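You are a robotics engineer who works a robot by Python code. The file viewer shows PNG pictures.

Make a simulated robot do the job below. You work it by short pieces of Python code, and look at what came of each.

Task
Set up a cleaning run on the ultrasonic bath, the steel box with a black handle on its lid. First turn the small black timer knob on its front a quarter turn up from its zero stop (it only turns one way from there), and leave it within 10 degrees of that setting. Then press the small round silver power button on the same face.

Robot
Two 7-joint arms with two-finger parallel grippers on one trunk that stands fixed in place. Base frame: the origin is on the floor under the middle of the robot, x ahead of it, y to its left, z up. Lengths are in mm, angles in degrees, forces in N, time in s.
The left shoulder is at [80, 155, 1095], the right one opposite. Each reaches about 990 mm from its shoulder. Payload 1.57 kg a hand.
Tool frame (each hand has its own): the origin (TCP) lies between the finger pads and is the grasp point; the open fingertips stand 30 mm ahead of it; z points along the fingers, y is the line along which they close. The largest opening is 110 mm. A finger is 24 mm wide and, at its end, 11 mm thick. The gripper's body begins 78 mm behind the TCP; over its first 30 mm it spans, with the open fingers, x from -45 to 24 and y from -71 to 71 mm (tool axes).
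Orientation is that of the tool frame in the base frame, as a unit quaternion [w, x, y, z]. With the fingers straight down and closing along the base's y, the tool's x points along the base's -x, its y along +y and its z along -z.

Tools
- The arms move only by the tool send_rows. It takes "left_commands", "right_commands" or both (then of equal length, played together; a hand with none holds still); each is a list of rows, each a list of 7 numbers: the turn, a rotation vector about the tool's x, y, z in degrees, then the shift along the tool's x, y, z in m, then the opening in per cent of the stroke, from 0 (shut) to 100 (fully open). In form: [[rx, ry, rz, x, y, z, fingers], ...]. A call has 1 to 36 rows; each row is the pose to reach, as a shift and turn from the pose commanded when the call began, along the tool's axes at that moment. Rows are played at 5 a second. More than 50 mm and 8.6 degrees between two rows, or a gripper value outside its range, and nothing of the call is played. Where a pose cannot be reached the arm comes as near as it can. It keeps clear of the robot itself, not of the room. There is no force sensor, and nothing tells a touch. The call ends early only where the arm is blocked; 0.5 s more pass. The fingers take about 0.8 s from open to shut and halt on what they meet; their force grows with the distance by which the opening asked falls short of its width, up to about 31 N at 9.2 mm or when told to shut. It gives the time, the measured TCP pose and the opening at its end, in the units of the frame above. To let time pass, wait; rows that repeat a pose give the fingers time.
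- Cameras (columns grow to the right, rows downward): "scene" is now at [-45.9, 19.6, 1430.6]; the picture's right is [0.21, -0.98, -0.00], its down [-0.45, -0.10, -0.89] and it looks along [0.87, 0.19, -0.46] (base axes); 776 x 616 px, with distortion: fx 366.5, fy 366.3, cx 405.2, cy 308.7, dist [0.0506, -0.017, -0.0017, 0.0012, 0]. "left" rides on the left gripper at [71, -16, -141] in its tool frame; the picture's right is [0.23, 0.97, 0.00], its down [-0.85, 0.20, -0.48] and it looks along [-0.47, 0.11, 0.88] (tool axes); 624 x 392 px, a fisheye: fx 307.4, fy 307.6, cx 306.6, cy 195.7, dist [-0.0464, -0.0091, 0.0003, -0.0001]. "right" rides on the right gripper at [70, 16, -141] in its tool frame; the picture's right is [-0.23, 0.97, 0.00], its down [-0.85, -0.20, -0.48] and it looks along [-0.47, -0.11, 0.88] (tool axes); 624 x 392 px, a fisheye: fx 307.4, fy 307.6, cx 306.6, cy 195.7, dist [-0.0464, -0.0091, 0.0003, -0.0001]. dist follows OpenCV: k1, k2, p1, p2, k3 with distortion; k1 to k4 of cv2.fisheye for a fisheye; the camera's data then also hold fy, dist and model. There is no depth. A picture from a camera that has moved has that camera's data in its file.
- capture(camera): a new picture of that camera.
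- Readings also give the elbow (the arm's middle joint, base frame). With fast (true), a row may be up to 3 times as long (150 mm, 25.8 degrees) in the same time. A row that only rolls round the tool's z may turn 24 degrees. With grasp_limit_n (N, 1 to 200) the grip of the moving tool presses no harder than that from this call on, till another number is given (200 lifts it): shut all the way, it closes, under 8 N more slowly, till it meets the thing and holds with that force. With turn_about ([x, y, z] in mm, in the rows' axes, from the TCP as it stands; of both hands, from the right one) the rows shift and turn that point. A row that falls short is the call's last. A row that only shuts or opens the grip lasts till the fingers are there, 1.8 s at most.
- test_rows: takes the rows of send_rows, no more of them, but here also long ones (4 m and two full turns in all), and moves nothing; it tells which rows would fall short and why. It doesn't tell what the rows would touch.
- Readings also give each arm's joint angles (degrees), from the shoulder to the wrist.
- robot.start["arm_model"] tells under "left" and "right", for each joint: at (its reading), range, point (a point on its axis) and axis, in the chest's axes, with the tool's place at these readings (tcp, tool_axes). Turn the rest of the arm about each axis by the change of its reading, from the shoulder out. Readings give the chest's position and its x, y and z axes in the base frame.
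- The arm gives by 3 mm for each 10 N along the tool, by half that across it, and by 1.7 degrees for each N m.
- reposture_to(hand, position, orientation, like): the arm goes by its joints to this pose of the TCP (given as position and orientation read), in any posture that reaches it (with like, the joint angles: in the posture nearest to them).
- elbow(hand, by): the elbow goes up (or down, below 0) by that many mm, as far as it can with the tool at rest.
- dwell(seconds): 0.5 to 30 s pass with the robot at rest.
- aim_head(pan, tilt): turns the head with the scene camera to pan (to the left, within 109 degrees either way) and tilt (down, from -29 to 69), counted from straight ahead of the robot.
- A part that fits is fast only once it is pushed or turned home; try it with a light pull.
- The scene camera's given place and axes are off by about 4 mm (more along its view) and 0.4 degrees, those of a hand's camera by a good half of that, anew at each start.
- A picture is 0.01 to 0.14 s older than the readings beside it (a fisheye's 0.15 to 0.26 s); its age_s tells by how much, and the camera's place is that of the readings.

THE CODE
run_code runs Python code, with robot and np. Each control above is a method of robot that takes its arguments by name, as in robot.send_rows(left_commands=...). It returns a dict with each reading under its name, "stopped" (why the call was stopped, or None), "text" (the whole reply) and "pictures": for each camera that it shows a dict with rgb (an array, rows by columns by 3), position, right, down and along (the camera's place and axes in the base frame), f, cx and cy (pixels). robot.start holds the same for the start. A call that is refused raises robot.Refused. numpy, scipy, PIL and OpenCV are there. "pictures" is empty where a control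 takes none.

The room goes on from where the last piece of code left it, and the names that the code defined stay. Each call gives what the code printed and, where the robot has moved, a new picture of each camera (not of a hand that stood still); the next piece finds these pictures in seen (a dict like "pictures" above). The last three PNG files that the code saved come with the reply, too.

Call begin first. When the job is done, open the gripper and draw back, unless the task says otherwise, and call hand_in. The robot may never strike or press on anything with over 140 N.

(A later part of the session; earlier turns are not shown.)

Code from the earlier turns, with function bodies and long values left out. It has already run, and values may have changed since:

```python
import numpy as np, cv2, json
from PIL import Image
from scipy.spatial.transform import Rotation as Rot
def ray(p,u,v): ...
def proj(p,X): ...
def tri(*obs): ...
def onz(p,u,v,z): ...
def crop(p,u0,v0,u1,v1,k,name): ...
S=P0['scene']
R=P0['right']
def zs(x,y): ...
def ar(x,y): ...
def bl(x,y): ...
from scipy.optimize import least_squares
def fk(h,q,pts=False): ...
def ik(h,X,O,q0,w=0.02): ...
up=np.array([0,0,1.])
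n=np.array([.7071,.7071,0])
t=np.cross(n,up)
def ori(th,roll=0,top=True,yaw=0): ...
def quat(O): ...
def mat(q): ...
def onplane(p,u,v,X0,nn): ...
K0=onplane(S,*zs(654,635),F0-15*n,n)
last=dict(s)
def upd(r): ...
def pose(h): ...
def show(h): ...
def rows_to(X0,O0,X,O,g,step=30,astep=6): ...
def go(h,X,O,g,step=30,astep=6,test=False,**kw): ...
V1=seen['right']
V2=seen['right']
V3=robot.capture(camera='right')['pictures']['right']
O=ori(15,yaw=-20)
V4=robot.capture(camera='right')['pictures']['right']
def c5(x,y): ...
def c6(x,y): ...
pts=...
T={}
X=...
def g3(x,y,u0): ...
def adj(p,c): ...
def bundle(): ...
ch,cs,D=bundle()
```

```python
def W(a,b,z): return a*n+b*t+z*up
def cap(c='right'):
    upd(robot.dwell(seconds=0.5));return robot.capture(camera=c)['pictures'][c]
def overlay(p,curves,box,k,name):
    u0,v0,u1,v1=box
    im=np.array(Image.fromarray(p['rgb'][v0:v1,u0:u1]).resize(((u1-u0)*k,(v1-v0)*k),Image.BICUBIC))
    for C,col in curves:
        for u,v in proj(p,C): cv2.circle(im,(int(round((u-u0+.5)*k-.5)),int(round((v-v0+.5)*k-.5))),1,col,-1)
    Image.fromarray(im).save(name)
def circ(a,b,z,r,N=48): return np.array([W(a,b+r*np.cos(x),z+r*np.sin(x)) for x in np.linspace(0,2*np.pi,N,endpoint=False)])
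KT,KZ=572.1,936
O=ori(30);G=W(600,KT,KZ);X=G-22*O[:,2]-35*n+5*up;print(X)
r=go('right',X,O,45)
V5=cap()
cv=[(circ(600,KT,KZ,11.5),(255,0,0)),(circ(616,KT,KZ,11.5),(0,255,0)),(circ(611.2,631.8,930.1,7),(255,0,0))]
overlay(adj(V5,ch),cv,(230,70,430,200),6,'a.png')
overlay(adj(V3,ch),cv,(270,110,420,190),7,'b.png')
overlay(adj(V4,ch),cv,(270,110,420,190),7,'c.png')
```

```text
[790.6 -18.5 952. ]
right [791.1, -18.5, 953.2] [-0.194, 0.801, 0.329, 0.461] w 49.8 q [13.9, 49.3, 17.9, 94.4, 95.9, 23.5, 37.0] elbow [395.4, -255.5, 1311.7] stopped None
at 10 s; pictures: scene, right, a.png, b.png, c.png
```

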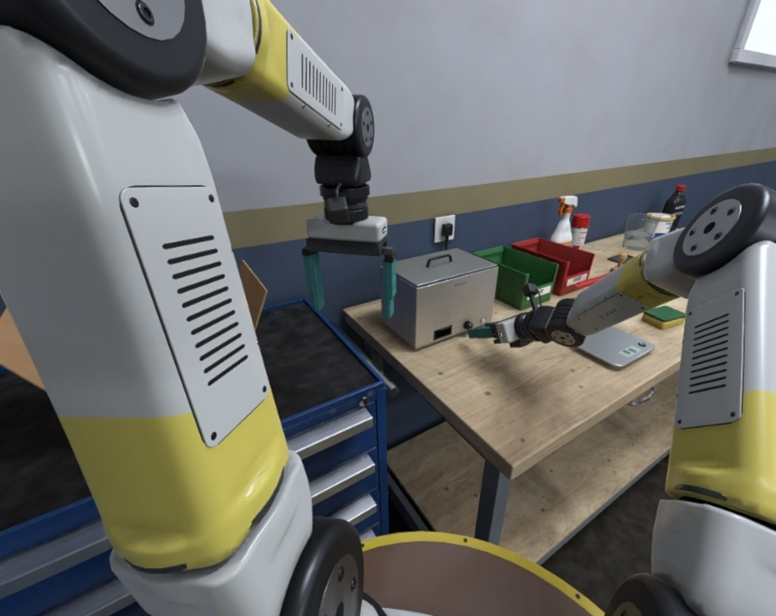

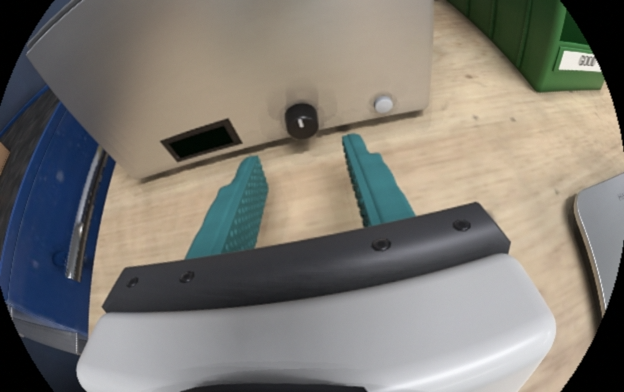

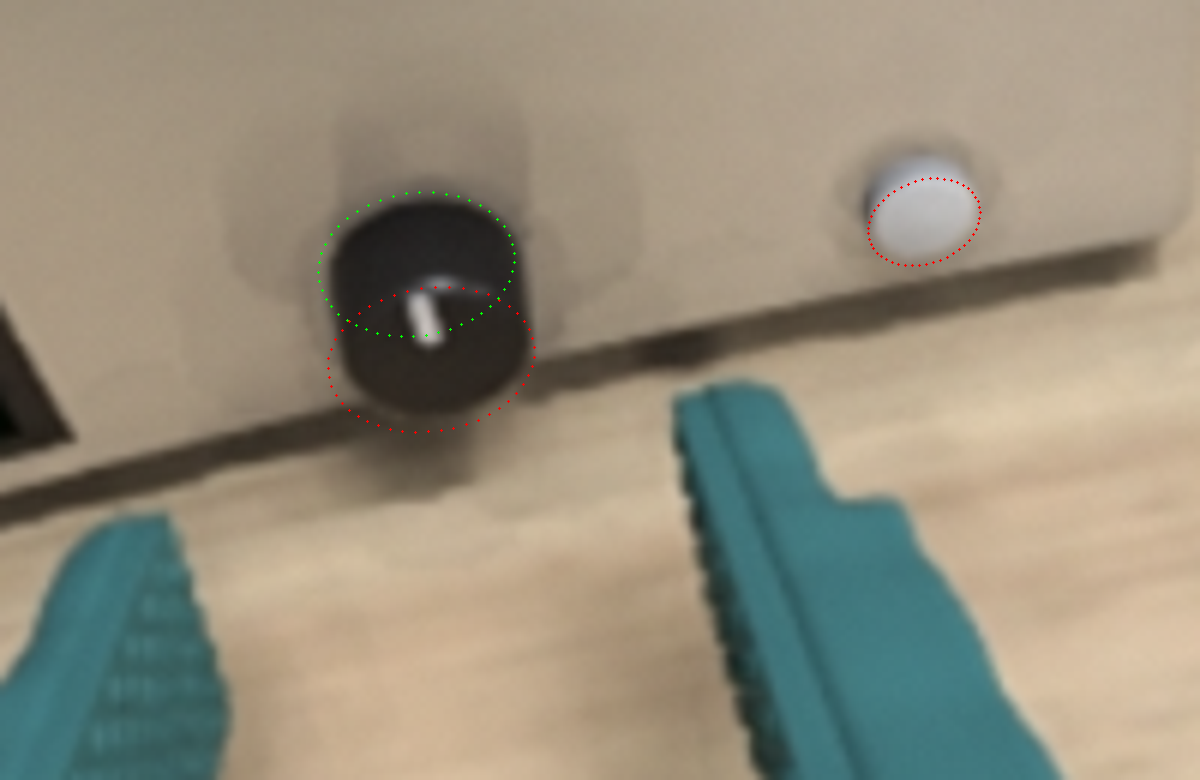

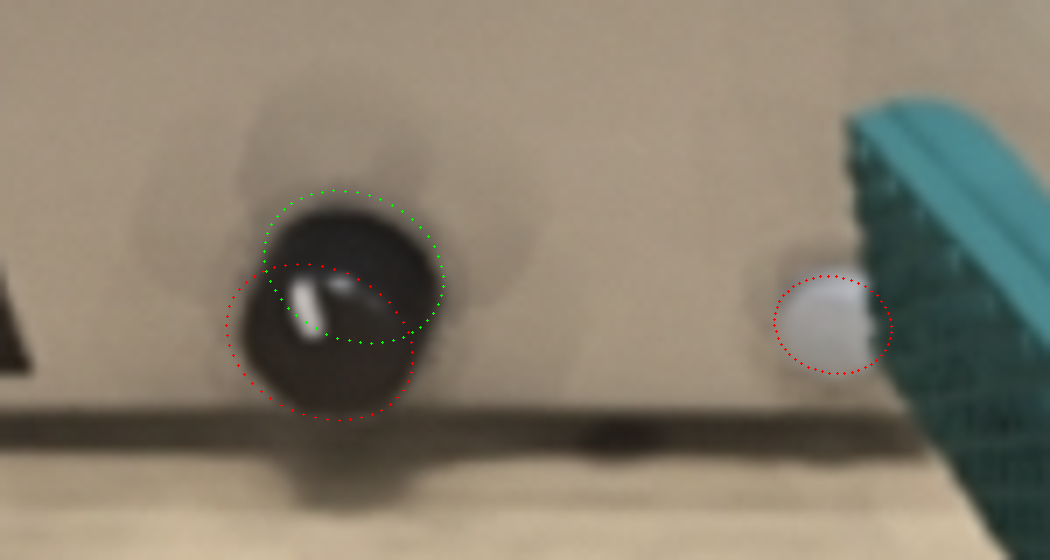

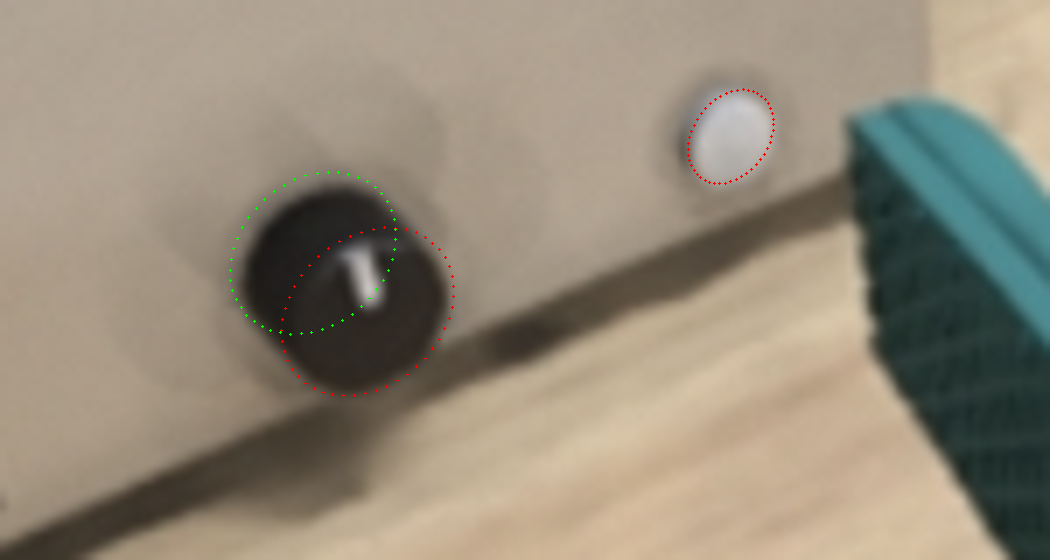

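```python
def d6(x,y): return (230+(x+.5)/6-.5,70+(y+.5)/6-.5)
pts['ptr']+=[(V5,*d6(424,319))];pts['btn']+=[(V5,*d6(925,218))];pts['dBR']+=[(V5,*d6(76,440))];pts['foot']+=[(V5,*d6(678,350))]
pts['dTL']+=[(V5,161.3,140.5)];pts['dTR']+=[(V5,229.3,118)];pts['dBL']+=[(V5,177,161.7)]
ch,cs,D=bundle()
from scipy.spatial import ConvexHull
def contour(p,c,thr=70,k=6,R_=26):
    u0,v0=int(c[0]-R_),int(c[1]-R_)
    g=cv2.resize(p['rgb'][v0:v0+2*R_,u0:u0+2*R_].astype(np.float32).mean(2),None,fx=k,fy=k,interpolation=cv2.INTER_CUBIC)
    P=[]
    for a in np.linspace(0,2*np.pi,60,endpoint=False):
        rr=np.arange(8*k,(R_-2)*k);x=R_*k+rr*np.cos(a);y=R_*k+rr*np.sin(a)
        val=cv2.remap(g,x[None].astype(np.float32),y[None].astype(np.float32),cv2.INTER_LINEAR)[0]
        gr=np.gradient(val);gr[val>110]=0;i=np.argmax(gr)
        if gr[i]>2: P.append((u0+(x[i]+.5)/k-.5,v0+(y[i]+.5)/k-.5))
    return np.array(P)
views=[adj(v,ch) for v in (V3,V4,V5)]
C=[contour(v,proj(v,W(608,572,936))[0]) for v in views]
def fs(x):
    res=[]
    for v,c in zip(views,C):
        Q=proj(v,np.r_[circ(x[0],x[2],x[3],x[4]),circ(x[1],x[2],x[3],x[5])]);E=ConvexHull(Q).equations
        res+=list((c@E[:,:2].T+E[:,2]).max(1))
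    return np.array(res)
rr=least_squares(fs,[601,615,572,936,11,11],loss='soft_l1',f_scale=.4);print(rr.x,np.median(abs(rr.fun)))
def ptr_angle(p,nf,c,name=None,thr=0.55):
    k=20;a=(np.arange(30*k)+.5)/k-15;A,B=np.meshgrid(a,-a)
    Xs=nf*n+(c[0]+A[...,None])*t+(c[1]+B[...,None])*up
    uv=proj(p,Xs.reshape(-1,3)).reshape(30*k,30*k,2).astype(np.float32)
    im=cv2.remap(p['rgb'],uv[...,0],uv[...,1],cv2.INTER_CUBIC);g=im.astype(float).mean(2)
    m=np.hypot(A,B)<8.3;lo=np.median(g[m]);hi=g[m].max();w=np.where(m,np.clip(g-(lo+thr*(hi-lo)),0,None),0)
    mx,my=(w*A).sum()/w.sum(),(w*B).sum()/w.sum()
    cov=np.cov(np.stack([A.ravel(),B.ravel()]),aweights=w.ravel());e=np.linalg.eigh(cov)[1][:,1]
    if e@[mx,my]<0:e=-e
    print('centroid',round(mx,2),round(my,2),'ang by centroid',round(np.degrees(np.arctan2(mx,my)),1),'by axis',round(np.degrees(np.arctan2(e[0],e[1])),1))
    im=im.copy();cv2.line(im,(0,15*k),(30*k,15*k),(255,0,0),1);cv2.line(im,(15*k,0),(15*k,30*k),(255,0,0),1)
    return im
Image.fromarray(np.hstack([ptr_angle(v,rr.x[0],rr.x[2:4]) for v in views])).save('a.png')
X,O=pose('right')
tp=lambda pts_:np.array([X+O@np.array(q) for q in pts_])
w=last['right_gripper_width']/2
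cv=[(tp([[x,sg*w,30] for x in np.linspace(-12,12,13) for sg in(-1,1)]),(255,0,0)),(tp([[x,sg*w,z] for x in(-12,12) for z in np.linspace(-20,30,11) for sg in(-1,1)]),(255,255,0))]
overlay(views[2],cv,(210,90,410,240),6,'b.png')
```

```text
[0.78, 4.62, 1.47, 0.27, -0.0, 0.27, 1.64, 1.43, 5.42, -0.06, 0.53, -0.05]
dTL [763.9 109.3 947.1] 617.4 462.8 [[0.4, -0.4], [0.5, 0.2], [0.9, -0.3], [-0.1, -0.0], [0.3, -0.2], [-2.2, 0.4]]
dTR [806.   66.6 947. ] 617.0 522.8 [[0.3, 0.1], [0.8, 1.2], [1.0, -0.3], [-0.8, -0.4], [0.4, -0.4], [-1.3, 0.3]]
dBR [805.5  66.4 919.5] 616.5 522.7 [[-0.1, -0.1], [0.7, 0.7], [0.7, -0.4], [-0.4, -0.3], [0.3, -0.2], [-0.6, 0.4]]
dBL [763.6 109.2 919.5] 617.2 462.7 [[0.6, -0.5], [-0.1, 0.5], [1.0, -0.5], [-0.3, -0.1], [-1.3, -0.4], [-0.9, 0.1]]
ptr [828.7  20.3 940.3] 600.3 571.7 [[-0.4, 0.2], [0.9, 0.9], [0.6, -0.6], [-0.7, -0.4], [0.3, -0.7], [-0.2, 0.6]]
btn [878.7 -13.9 929.2] 611.5 631.2 [[-0.8, 0.5], [0.8, 1.5], [0.2, -0.6], [-0.5, -0.2], [0.1, 0.0], [-0.0, 0.0]]
FR [908.9 -36.5 913.9] 616.8 668.5 [[0.0, -0.1], [-0.0, 0.1]]
foot [864.4  15.8 903.4] 622.4 600.0 [[0.2, -0.4], [0.8, 0.8], [-0.1, -0.6], [-0.7, -0.1], [-0.0, 0.2]]
TL [ 726.6  149.  1076.5] 619.1 408.4 [[-0.1, -0.2], [1.1, 0.1], [-1.0, -0.4], [-1.2, -2.6], [0.2, 0.6]]
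BL [727.7 152.1 910.4] 622.1 407.0 [[0.1, -0.5], [-0.2, 0.5], [-0.3, 0.6], [-0.6, 0.1]]
logoL [ 802.2   69.3 1059.7] 616.2 518.3 [[0.5, 0.7], [0.5, 0.3], [-0.9, -1.0], [-0.2, 0.3]]
logoR [ 830.9   40.3 1058.1] 616.0 559.0 [[0.9, 0.6], [-0.1, -0.2], [-0.6, -0.3], [0.0, 0.3]]
k1 [604.  -30.5 901. ] 405.5 448.7 [[-0.2, -0.4], [0.1, -0.2], [0.2, 0.2]]
k2 [652.2  77.1 900.9] 515.7 406.7 [[0.1, 0.3], [-0.2, 0.2], [-0.4, -0.2]]
k3 [ 849.2 -113.7  901. ] 520.1 680.9 [[-0.1, 0.2], [0.1, -0.0]]
[601.7 614.7 571.9 933.7  10.6  11.4] 0.32957224279689257
centroid -1.58 5.02 ang by centroid -17.5 by axis 0.1
centroid 0.89 4.88 ang by centroid 10.4 by axis -2.5
centroid -0.08 5.31 ang by centroid -0.9 by axis 0.9
at 10 s; pictures: a.png, b.png
```

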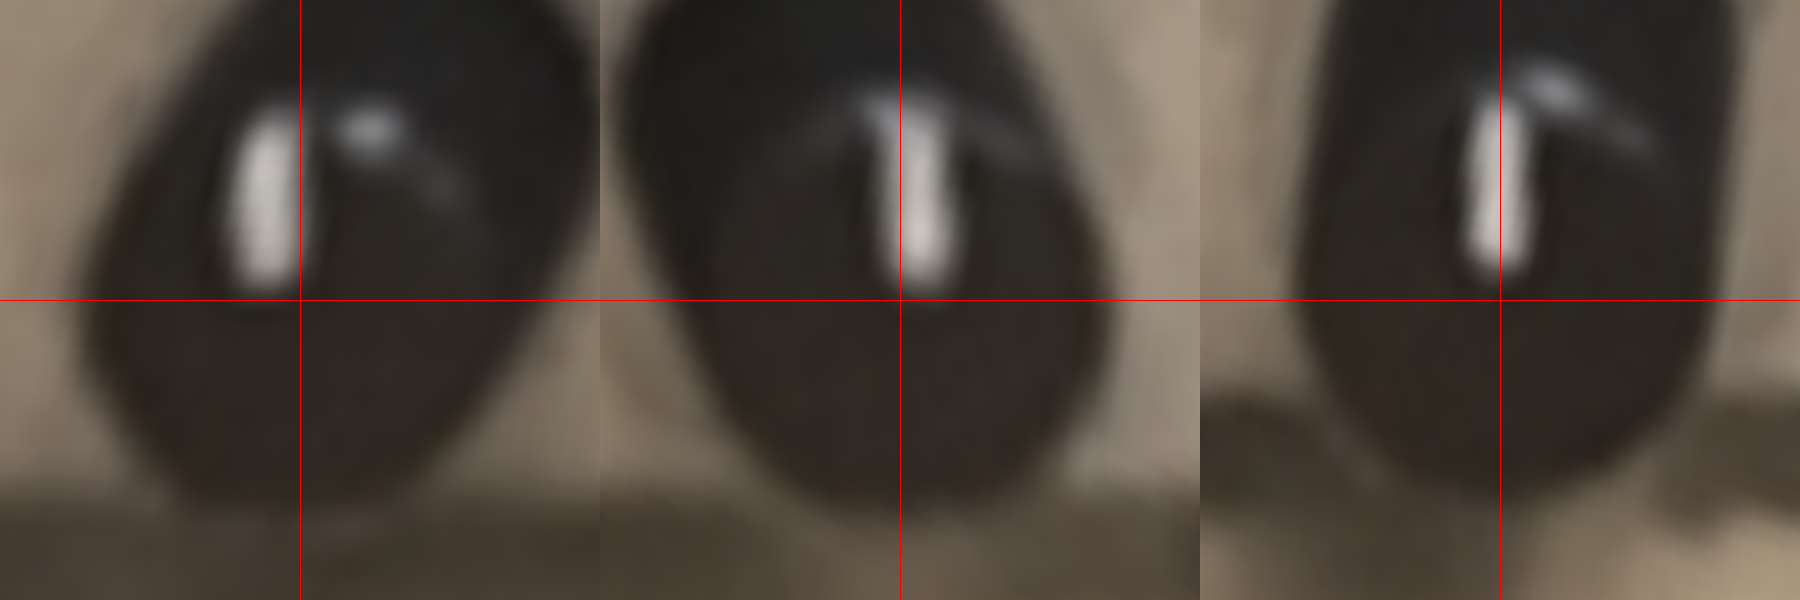

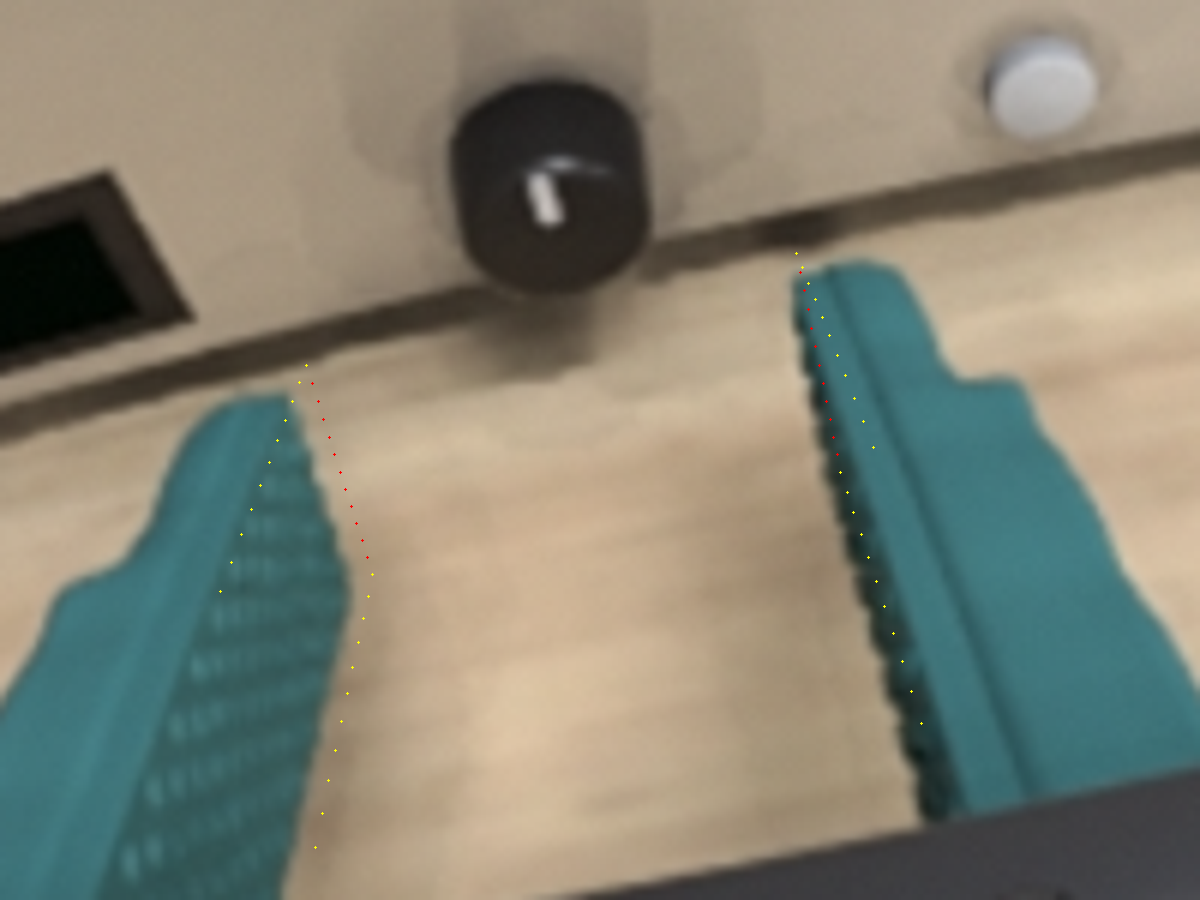

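```python
def e6(x,y): return (210+(x+.5)/6-.5,90+(y+.5)/6-.5)
X5,O5=pose('right')
fobs=[([12,-w,30],e6(288,392)),([-12,-w,30],e6(352,595)),([12,w,30],e6(792,275))]
def bundle2():
    keys=list(pts);X0=np.array([D[k] for k in keys]);VV=[V1,V2,V3,V4,V5,R];ids={id(v):i for i,v in enumerate(VV)}
    def f(x,ret=False):
        ch,cs=x[:6],x[6:12];dw=x[12];pv=x[13:49].reshape(6,6);X=x[49:].reshape(-1,3);res=[];Dd=dict(zip(keys,X));out={}
        cams={id(v):adj(v,ch+pv[i]) for i,v in enumerate(VV)};cams[id(S)]=adj(S,cs)
        for k in keys:
            o=[]
            for p,u,v in pts[k]:
                e=proj(cams[id(p)],Dd[k])[0]-(u,v);res+=list(e/0.5);o.append(np.round(e,1).tolist())
            out[k]=o
        o=[]
        for q,uv in fobs:
            q=np.array(q,float);q[1]+=np.sign(q[1])*dw
            e=proj(adj(V5,ch),X5+O5@q)[0]-uv;res+=list(e/0.7);o.append(np.round(e,1).tolist())
        out['f']=o
        res+=list(ch/[2,2,2.5,.25,.25,.25])+list(cs/[4,4,6,.4,.4,.4])+[dw/1]+list((pv/[.5,.5,.5,.1,.1,.1]).ravel())
        res+=[(Dd['dTL'][2]-Dd['dTR'][2])/.4,(Dd['dBL'][2]-Dd['dBR'][2])/.4,(Dd['k1'][2]-Dd['k2'][2])/.4,(Dd['k1'][2]-Dd['k3'][2])/.4]
        return (Dd,out,cams) if ret else np.array(res)
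    r=least_squares(f,np.r_[np.zeros(49),X0.ravel()],loss='soft_l1',f_scale=2,max_nfev=25);Dd,out,cams=f(r.x,True)
    print(np.round(r.x[:13],2).tolist());print(np.round(r.x[13:49].reshape(6,6),2).tolist(),out['f'])
    for k in keys: print(k,Dd[k],round(Dd[k]@n,1),round(Dd[k]@t,1),out[k])
    return r.x[:6],r.x[6:12],Dd,cams
ch,cs,D,cams=bundle2()
views=[cams[id(v)] for v in (V3,V4,V5)]
rr=least_squares(fs,[601,615,572,936,11,11],loss='soft_l1',f_scale=.4);print(rr.x,np.median(abs(rr.fun)))
```

```text
[2.95, 1.7, -2.22, -0.09, -0.29, 0.28, 0.7, 0.2, -1.94, -0.01, 0.44, -0.03, 1.26]
[[0.16, -0.09, -0.12, 0.07, 0.04, 0.02], [0.35, 0.44, -0.39, -0.08, 0.01, 0.05], [0.52, -0.19, 0.27, 0.02, 0.15, 0.03], [-0.95, -0.08, 0.23, -0.0, -0.16, -0.01], [-0.39, 0.41, -0.31, -0.04, -0.06, -0.07], [0.01, 0.08, 0.24, -0.04, -0.06, 0.01]] [[-0.1, -0.2], [0.3, -0.2], [0.0, -0.1]]
dTL [765.  111.3 947.4] 619.6 462.3 [[0.2, -0.2], [0.4, -0.2], [0.4, 0.2], [-0.0, 0.2], [0.6, 0.1], [-0.6, 0.4]]
dTR [808.1  68.6 947.3] 619.9 522.9 [[0.1, -0.0], [0.2, 0.4], [0.3, 0.0], [-0.2, -0.2], [0.3, -0.4], [-0.4, -0.0]]
dBR [807.3  68.3 919.4] 619.1 522.5 [[-0.3, -0.1], [-0.1, -0.1], [-0.2, -0.1], [0.2, -0.1], [0.3, -0.0], [0.0, 0.0]]
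dBL [764.4 111.4 919.6] 619.2 461.7 [[0.2, -0.2], [-0.5, 0.0], [0.1, -0.1], [-0.3, 0.1], [-0.8, -0.5], [0.2, -0.1]]
ptr [831.6  21.7 940.1] 603.3 572.7 [[-0.3, 0.0], [0.1, -0.0], [0.1, -0.1], [-0.4, -0.1], [0.2, -0.6], [0.2, 0.3]]
btn [883.  -13.  928.3] 615.2 633.5 [[-0.3, 0.2], [0.1, 0.4], [0.0, -0.0], [-0.1, -0.1], [0.1, 0.1], [0.0, -0.3]]
FR [902.7 -41.5 922. ] 608.9 667.6 [[0.0, -0.0], [-0.0, 0.0]]
foot [868.1  17.5 901.9] 626.2 601.4 [[0.5, -0.4], [0.2, -0.0], [-0.4, 0.0], [-0.3, 0.3], [0.2, -0.1]]
TL [ 727.6  151.5 1079.7] 621.6 407.4 [[-0.5, -0.4], [0.3, -0.0], [0.1, 0.0], [-0.4, -0.7], [0.1, 0.1]]
BL [727.7 153.3 911. ] 622.9 406.2 [[-0.0, -0.0], [-0.1, 0.2], [0.1, 0.6], [-0.2, 0.3]]
logoL [ 804.9   70.9 1061.9] 619.3 519.0 [[0.2, 0.1], [-0.1, 0.0], [0.0, -0.1], [-0.2, -0.0]]
logoR [ 834.3   41.8 1060.3] 619.5 560.4 [[0.2, -0.1], [-0.1, -0.1], [-0.0, 0.2], [0.0, -0.2]]
k1 [604.1 -29.6 900.7] 406.3 448.1 [[-0.3, -0.4], [0.1, 0.1], [0.1, 0.4]]
k2 [652.7  78.7 900.7] 517.2 405.9 [[0.1, 0.4], [0.1, 0.5], [-0.3, 0.1]]
k3 [ 851.6 -113.6  900.8] 521.8 682.5 [[-0.0, 0.3], [0.1, -0.1]]
[605.2 618.5 572.7 933.1  10.9  11.7] 0.23587649801328325
at 10 s; pictures: none, as the robot has not moved
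```

```python
KT,KZ=572.5,933.5;TH=28
def kpose(roll,ntip,drop=3.5):
    O=ori(TH,roll);Rr=Rot.from_rotvec(n*np.radians(roll)).as_matrix()
    tip=W(ntip,KT,KZ)+Rr@(-drop*up);return tip-30*O[:,2],O
def inkn(h='right'):
    X,O=pose(h);tip=X+30*O[:,2];Rr=O@ori(TH).T;rv=np.degrees(Rot.from_matrix(Rr).as_rotvec())
    d=Rr.T@(tip-W(tip@n,KT,KZ))
    print('tip n %.1f lat %.1f vert %.1f  rot(n,t,up) %.1f %.1f %.1f  w %.1f'%(tip@n,d@t,d@up,rv@n,rv@t,rv@up,last[h+'_gripper_width']))
X,O=kpose(-22.5,592)
go('right',X,O,32,test=True)
r=go('right',X,O,32,step=10,astep=4);V6=cap();inkn()
cv=[(circ(603.5,KT,KZ,11),(255,0,0)),(circ(619,KT,KZ,11),(0,255,0))]
overlay(adj(V6,ch),cv,(220,90,400,220),6,'a.png')
crop(robot.capture(camera='scene')['pictures']['scene'],420,270,600,380,6,'b.png')
```

```text
every row is in reach
right [802.3, -0.9, 943.7] [-0.037, 0.736, 0.416, 0.533] w 34.6 q [-0.3, 49.3, 3.3, 99.2, 136.3, 32.3, -12.2] elbow [404.6, -183.7, 1318.3] stopped None
tip n 593.0 lat -0.5 vert -3.0  rot(n,t,up) -22.8 0.2 0.2  w 34.6
at 12 s; pictures: scene, right, a.png, b.png
```

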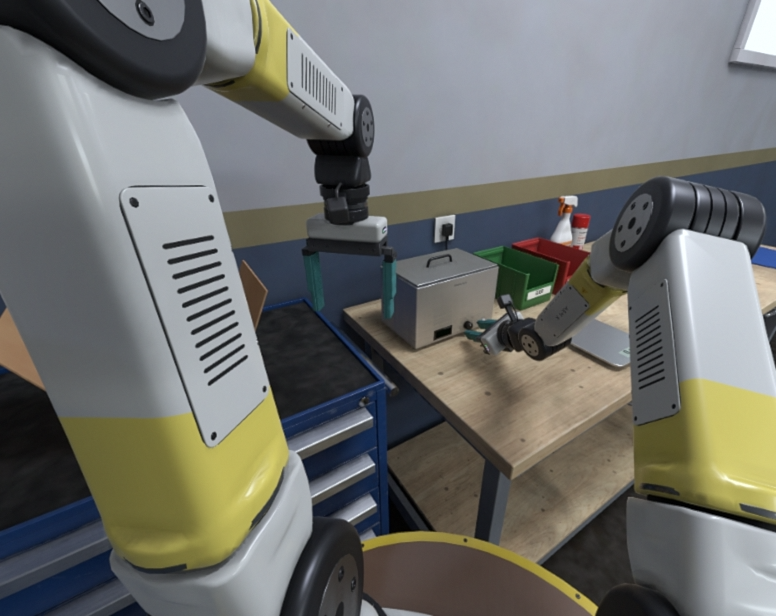

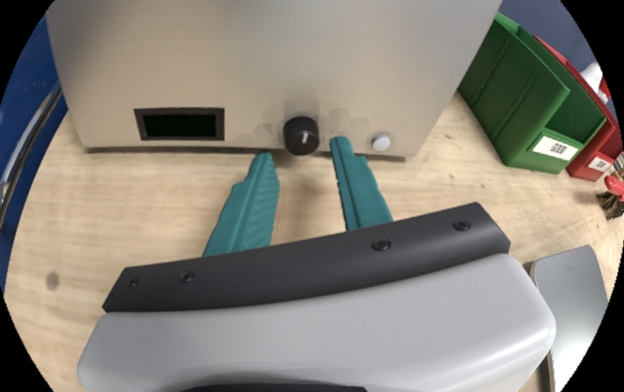

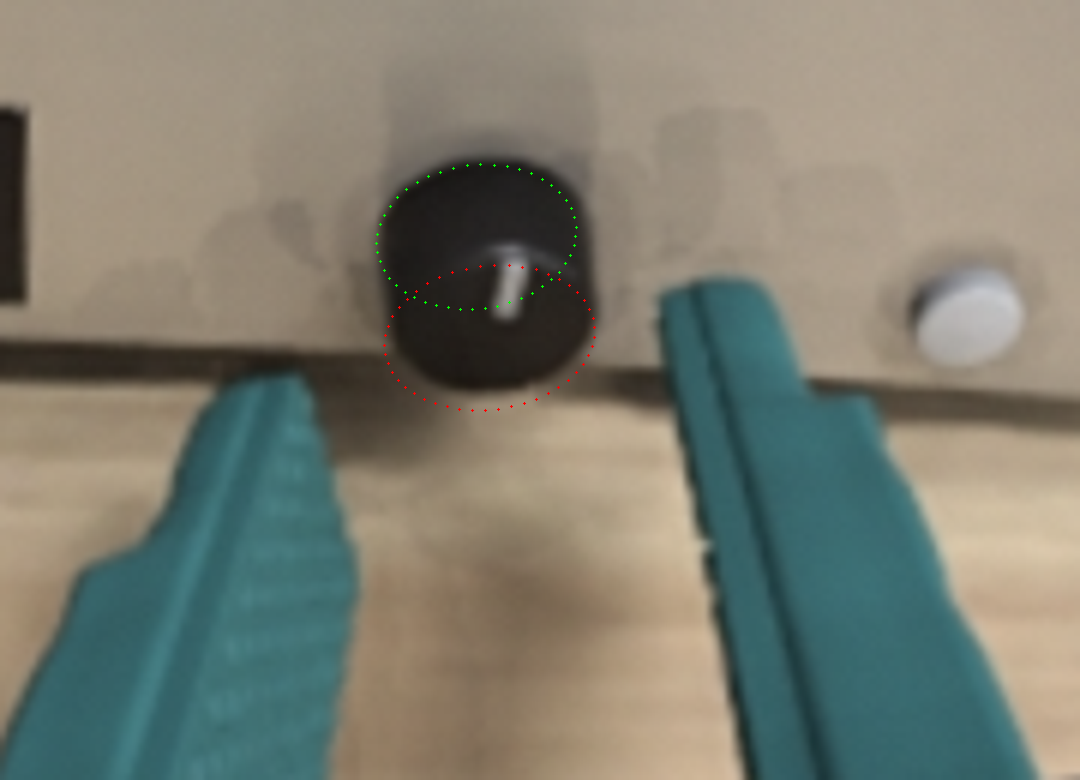

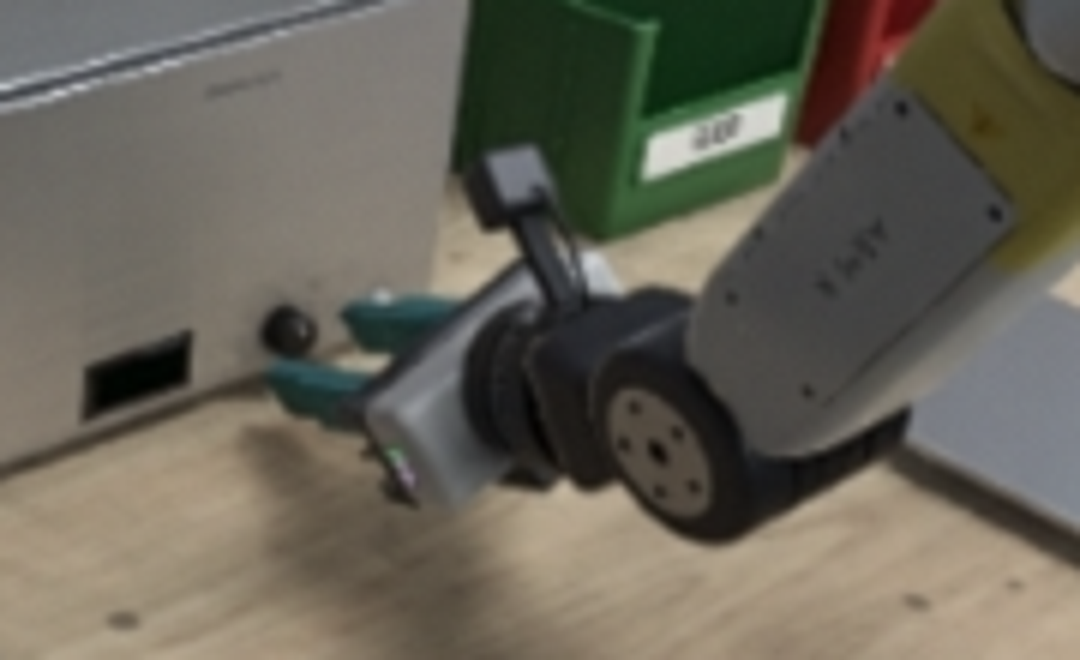

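```python
X,O=kpose(-22.5,609)
r=go('right',X,O,32,step=4,astep=4);V7=cap();inkn()
cv=[(circ(605,KT,KZ,11),(255,0,0)),(circ(619,KT,KZ,11),(0,255,0))]
overlay(adj(V7,ch),cv,(220,90,400,220),6,'a.png')
crop(robot.capture(camera='scene')['pictures']['scene'],440,295,530,365,12,'b.png')
```

```text
right [814.1, 9.8, 943.5] [-0.036, 0.741, 0.414, 0.528] w 34.6 q [-1.4, 50.4, 3.6, 96.6, 136.9, 29.9, -11.2] elbow [406.4, -178.7, 1312.7] stopped None
tip n 609.1 lat 0.3 vert -3.9  rot(n,t,up) -22.6 -0.5 -0.2  w 34.6
at 14 s; pictures: scene, right, a.png, b.png
```

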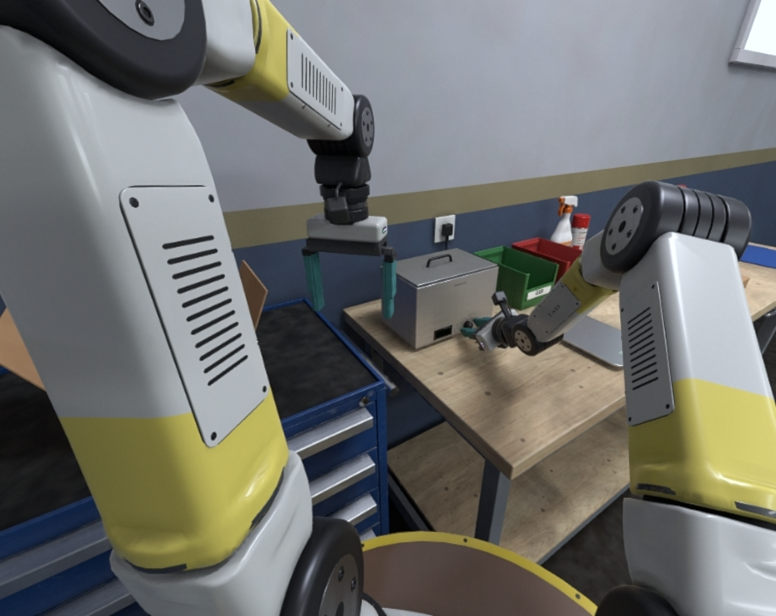

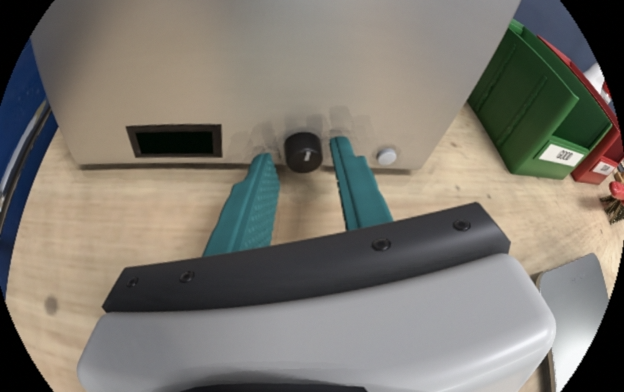

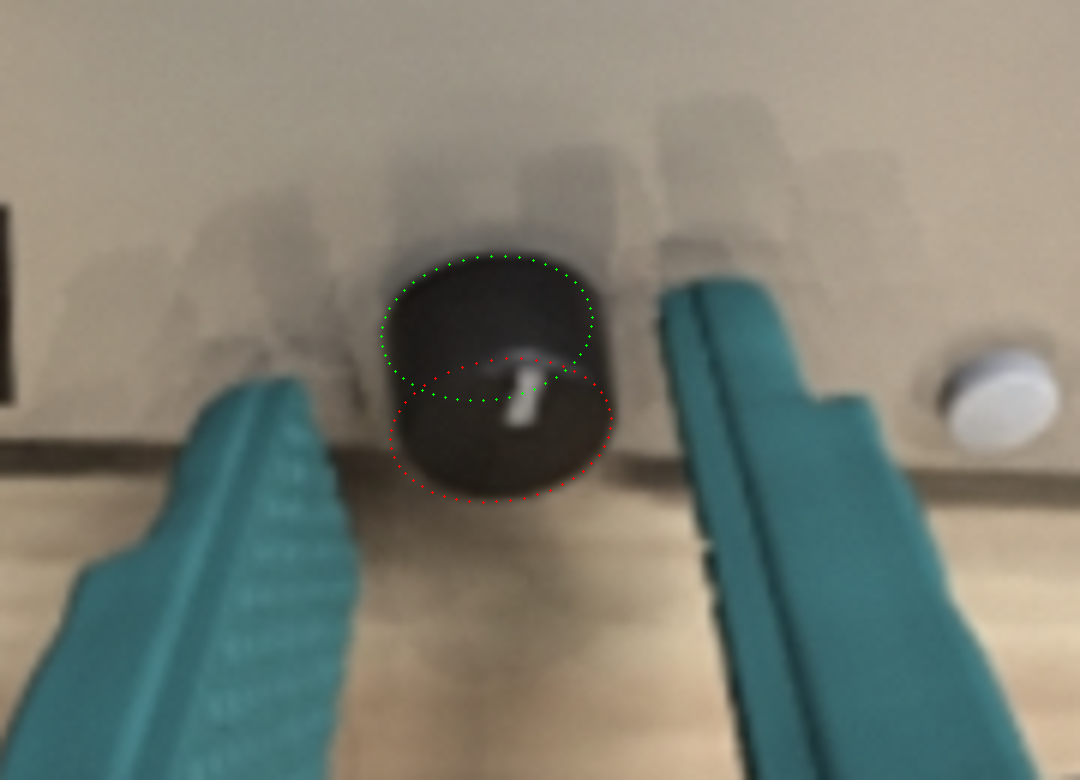

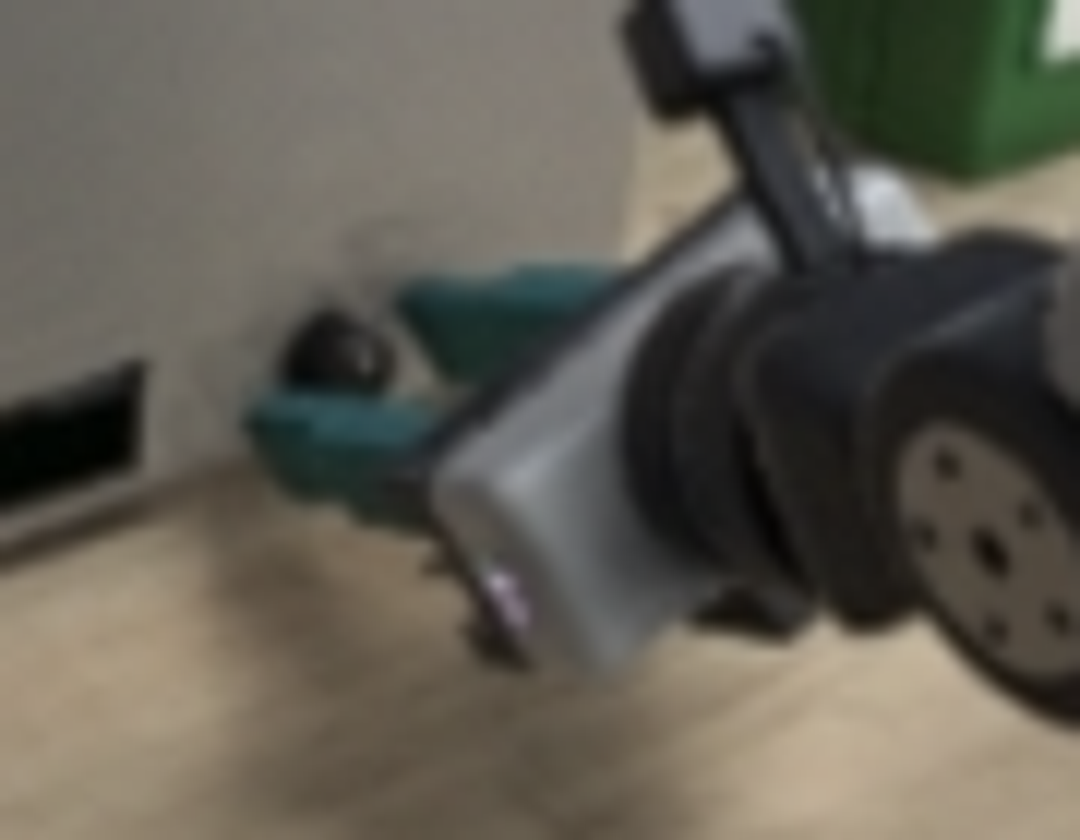

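```python
KT=572.8
def rel(dn=0,dlat=0,dvert=0,g=32,N=1,**kw):
    X,O=pose('right');Rr=O@ori(TH).T;d=O.T@(dn*n+Rr@(dlat*t+dvert*up))/1000
    r=upd(robot.send_rows(right_commands=[[0,0,0,*map(float,d*i/N),g] for i in range(1,N+1)],**kw));return r
rel(dn=2,dlat=0.4);inkn()
r=upd(robot.send_rows(right_commands=[[0,0,0,0,0,0,0]]*3,grasp_limit_n=10));show('right')
V8=cap();inkn()
crop(V8,220,90,400,220,6,'a.png')
Image.fromarray(ptr_angle(adj(V8,ch),604,(KT,KZ))).save('b.png')
```

```text
tip n 610.6 lat 1.1 vert -4.3  rot(n,t,up) -22.6 -0.5 -0.4  w 34.6
right [815.9, 9.7, 943.3] [-0.035, 0.741, 0.413, 0.528] w 22.8 q [-1.7, 50.6, 3.4, 96.2, 137.3, 29.8, -11.3] elbow [409.9, -178.3, 1310.9] stopped None
tip n 610.1 lat 1.4 vert -4.3  rot(n,t,up) -22.6 -0.5 -0.4  w 22.8
centroid 0.83 7.2 ang by centroid 6.6 by axis 2.9
at 17 s; pictures: scene, right, a.png, b.png
```

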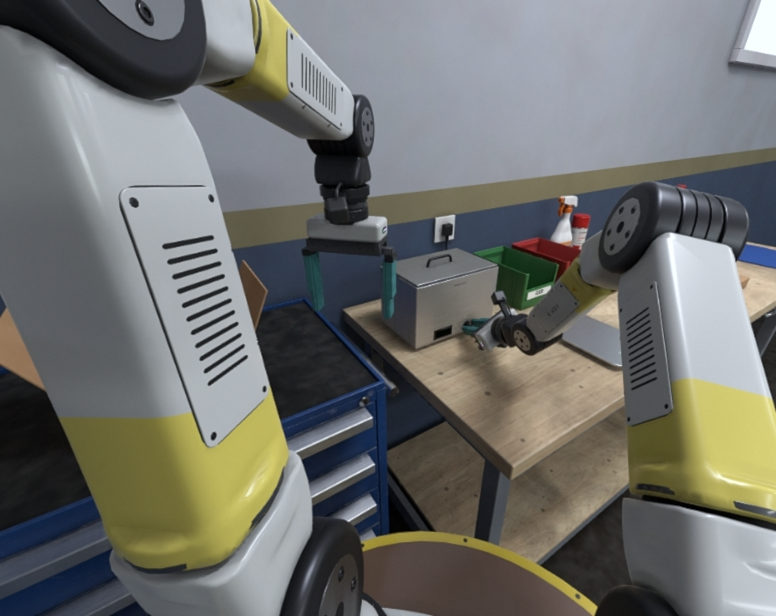

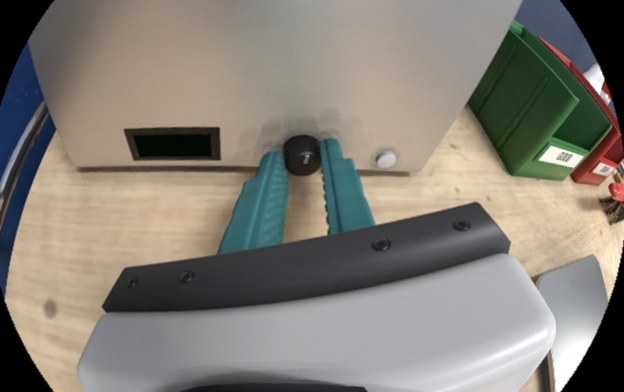

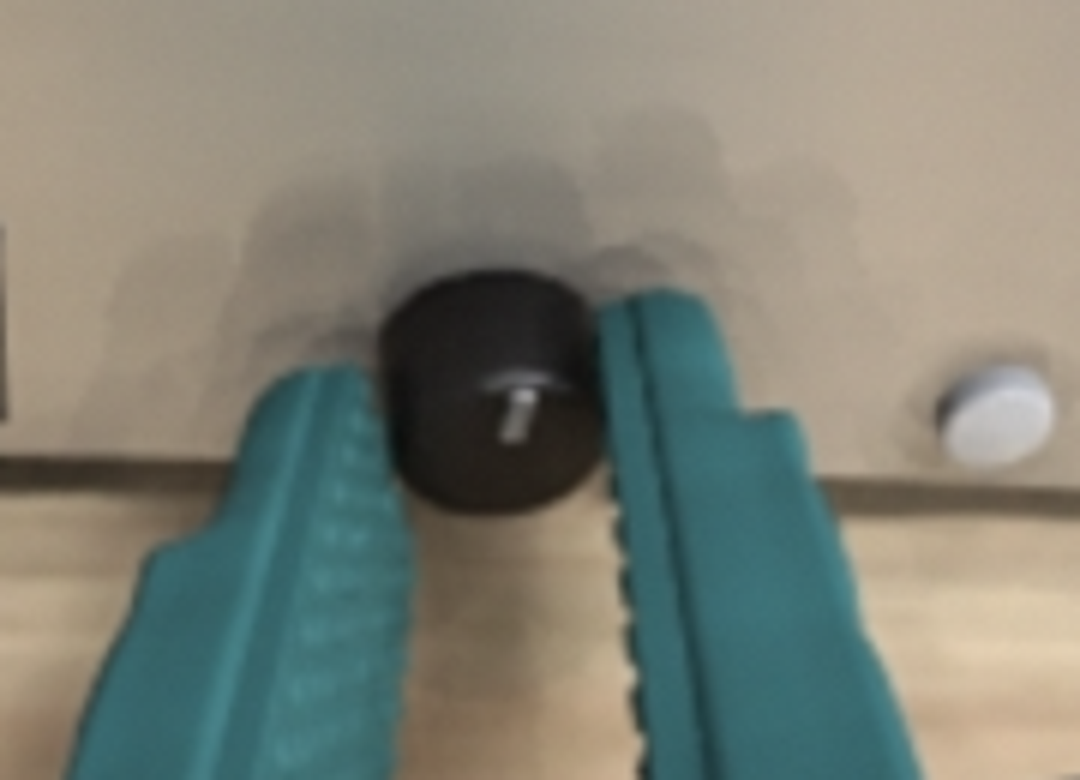

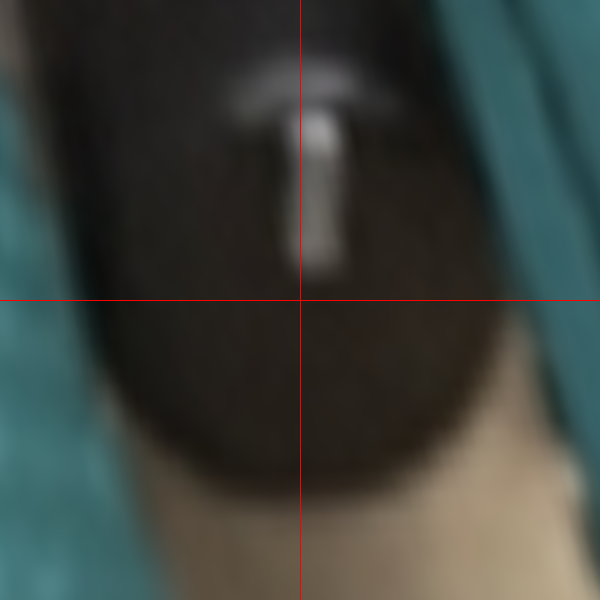

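```python
def turn(ang,step=2.5,g=0):
    X,O=pose('right');c=O.T@(W(608,KT,KZ)-X);c[1]=0;ax=O.T@n;N=int(np.ceil(abs(ang)/step))
    rows=[[*map(float,ax*ang*i/N),0,0,0,g] for i in range(1,N+1)]
    r=upd(robot.send_rows(right_commands=rows,turn_about=c.tolist()));show('right');return r
turn(15);V9=cap();inkn()
crop(V9,220,90,400,220,6,'a.png')
Image.fromarray(ptr_angle(adj(V9,ch),604,(KT,KZ))).save('b.png')
```

```text
right [818.7, 8.8, 944.2] [-0.144, 0.78, 0.358, 0.493] w 22.8 q [11.6, 53.1, 19.9, 91.1, 112.0, 19.9, 15.1] elbow [411.5, -242.9, 1287.8] stopped None
tip n 611.4 lat 1.4 vert -3.7  rot(n,t,up) -7.4 -0.5 -0.1  w 22.8
centroid 1.64 5.68 ang by centroid 16.1 by axis 16.2
at 19 s; pictures: scene, right, a.png, b.png
```

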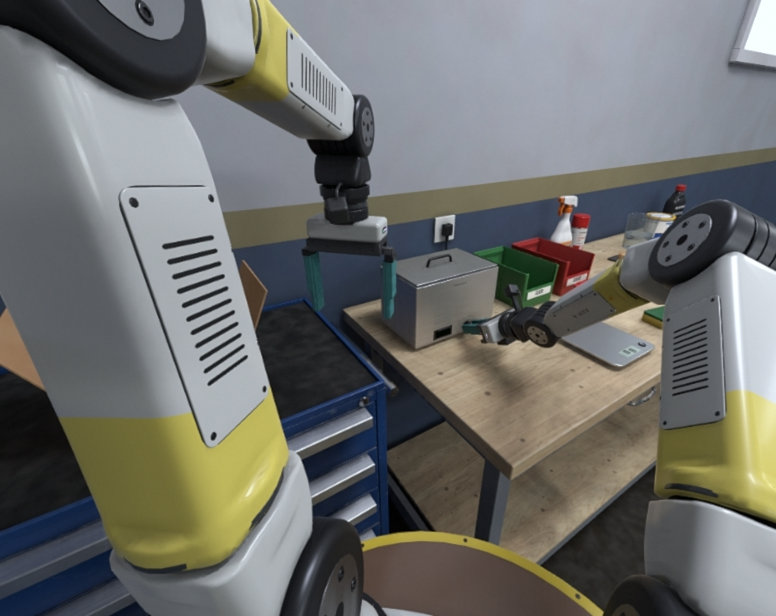

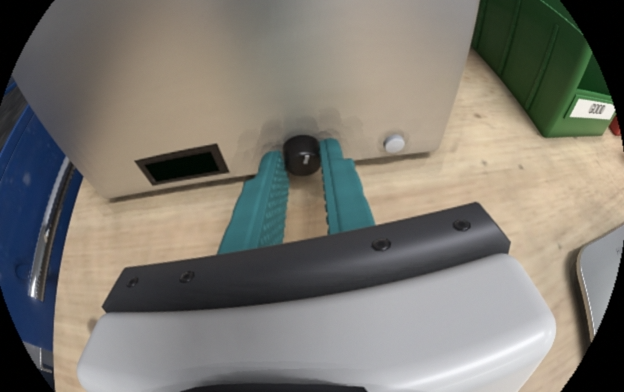

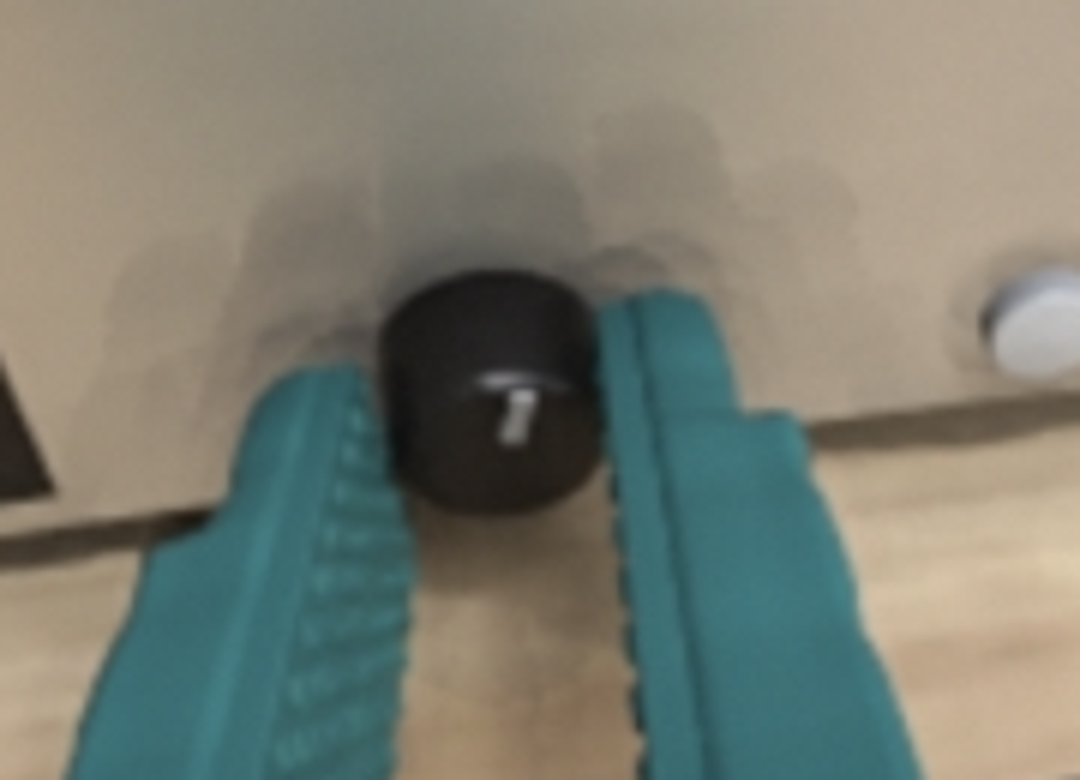

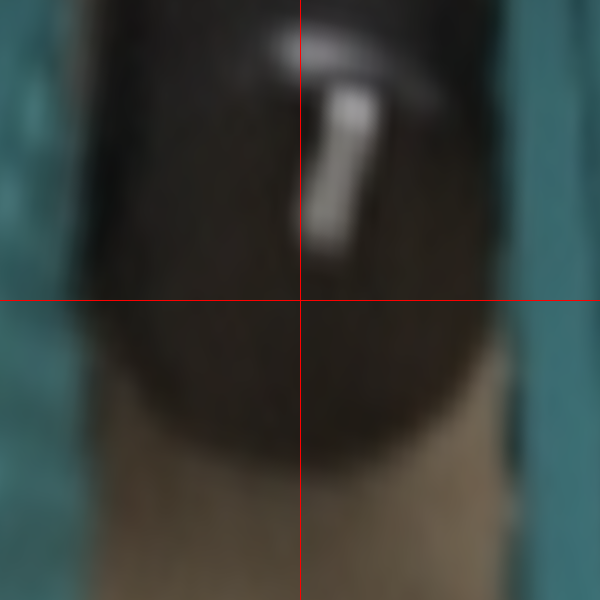

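```python
turn(15);inkn();turn(15);V10=cap();inkn()
crop(V10,220,90,400,220,6,'a.png')
Image.fromarray(ptr_angle(adj(V10,ch),604,(KT,KZ))).save('b.png')
```

```text
right [819.1, 5.2, 943.6] [-0.248, 0.804, 0.295, 0.454] w 22.8 q [15.1, 55.8, 22.9, 85.7, 83.5, 23.0, 52.9] elbow [416.2, -259.8, 1271.8] stopped None
tip n 609.4 lat 1.5 vert -3.7  rot(n,t,up) 7.5 0.0 -0.2  w 22.8
right [820.5, 4.2, 942.7] [-0.343, 0.818, 0.228, 0.401] w 22.8 q [12.5, 57.5, 16.5, 79.7, 73.7, 34.3, 77.7] elbow [425.0, -249.1, 1265.3] stopped None
tip n 609.5 lat 0.8 vert -4.1  rot(n,t,up) 22.2 -0.5 -0.4  w 22.8
centroid 4.4 3.44 ang by centroid 52.0 by axis 44.1
at 23 s; pictures: scene, right, a.png, b.png
```

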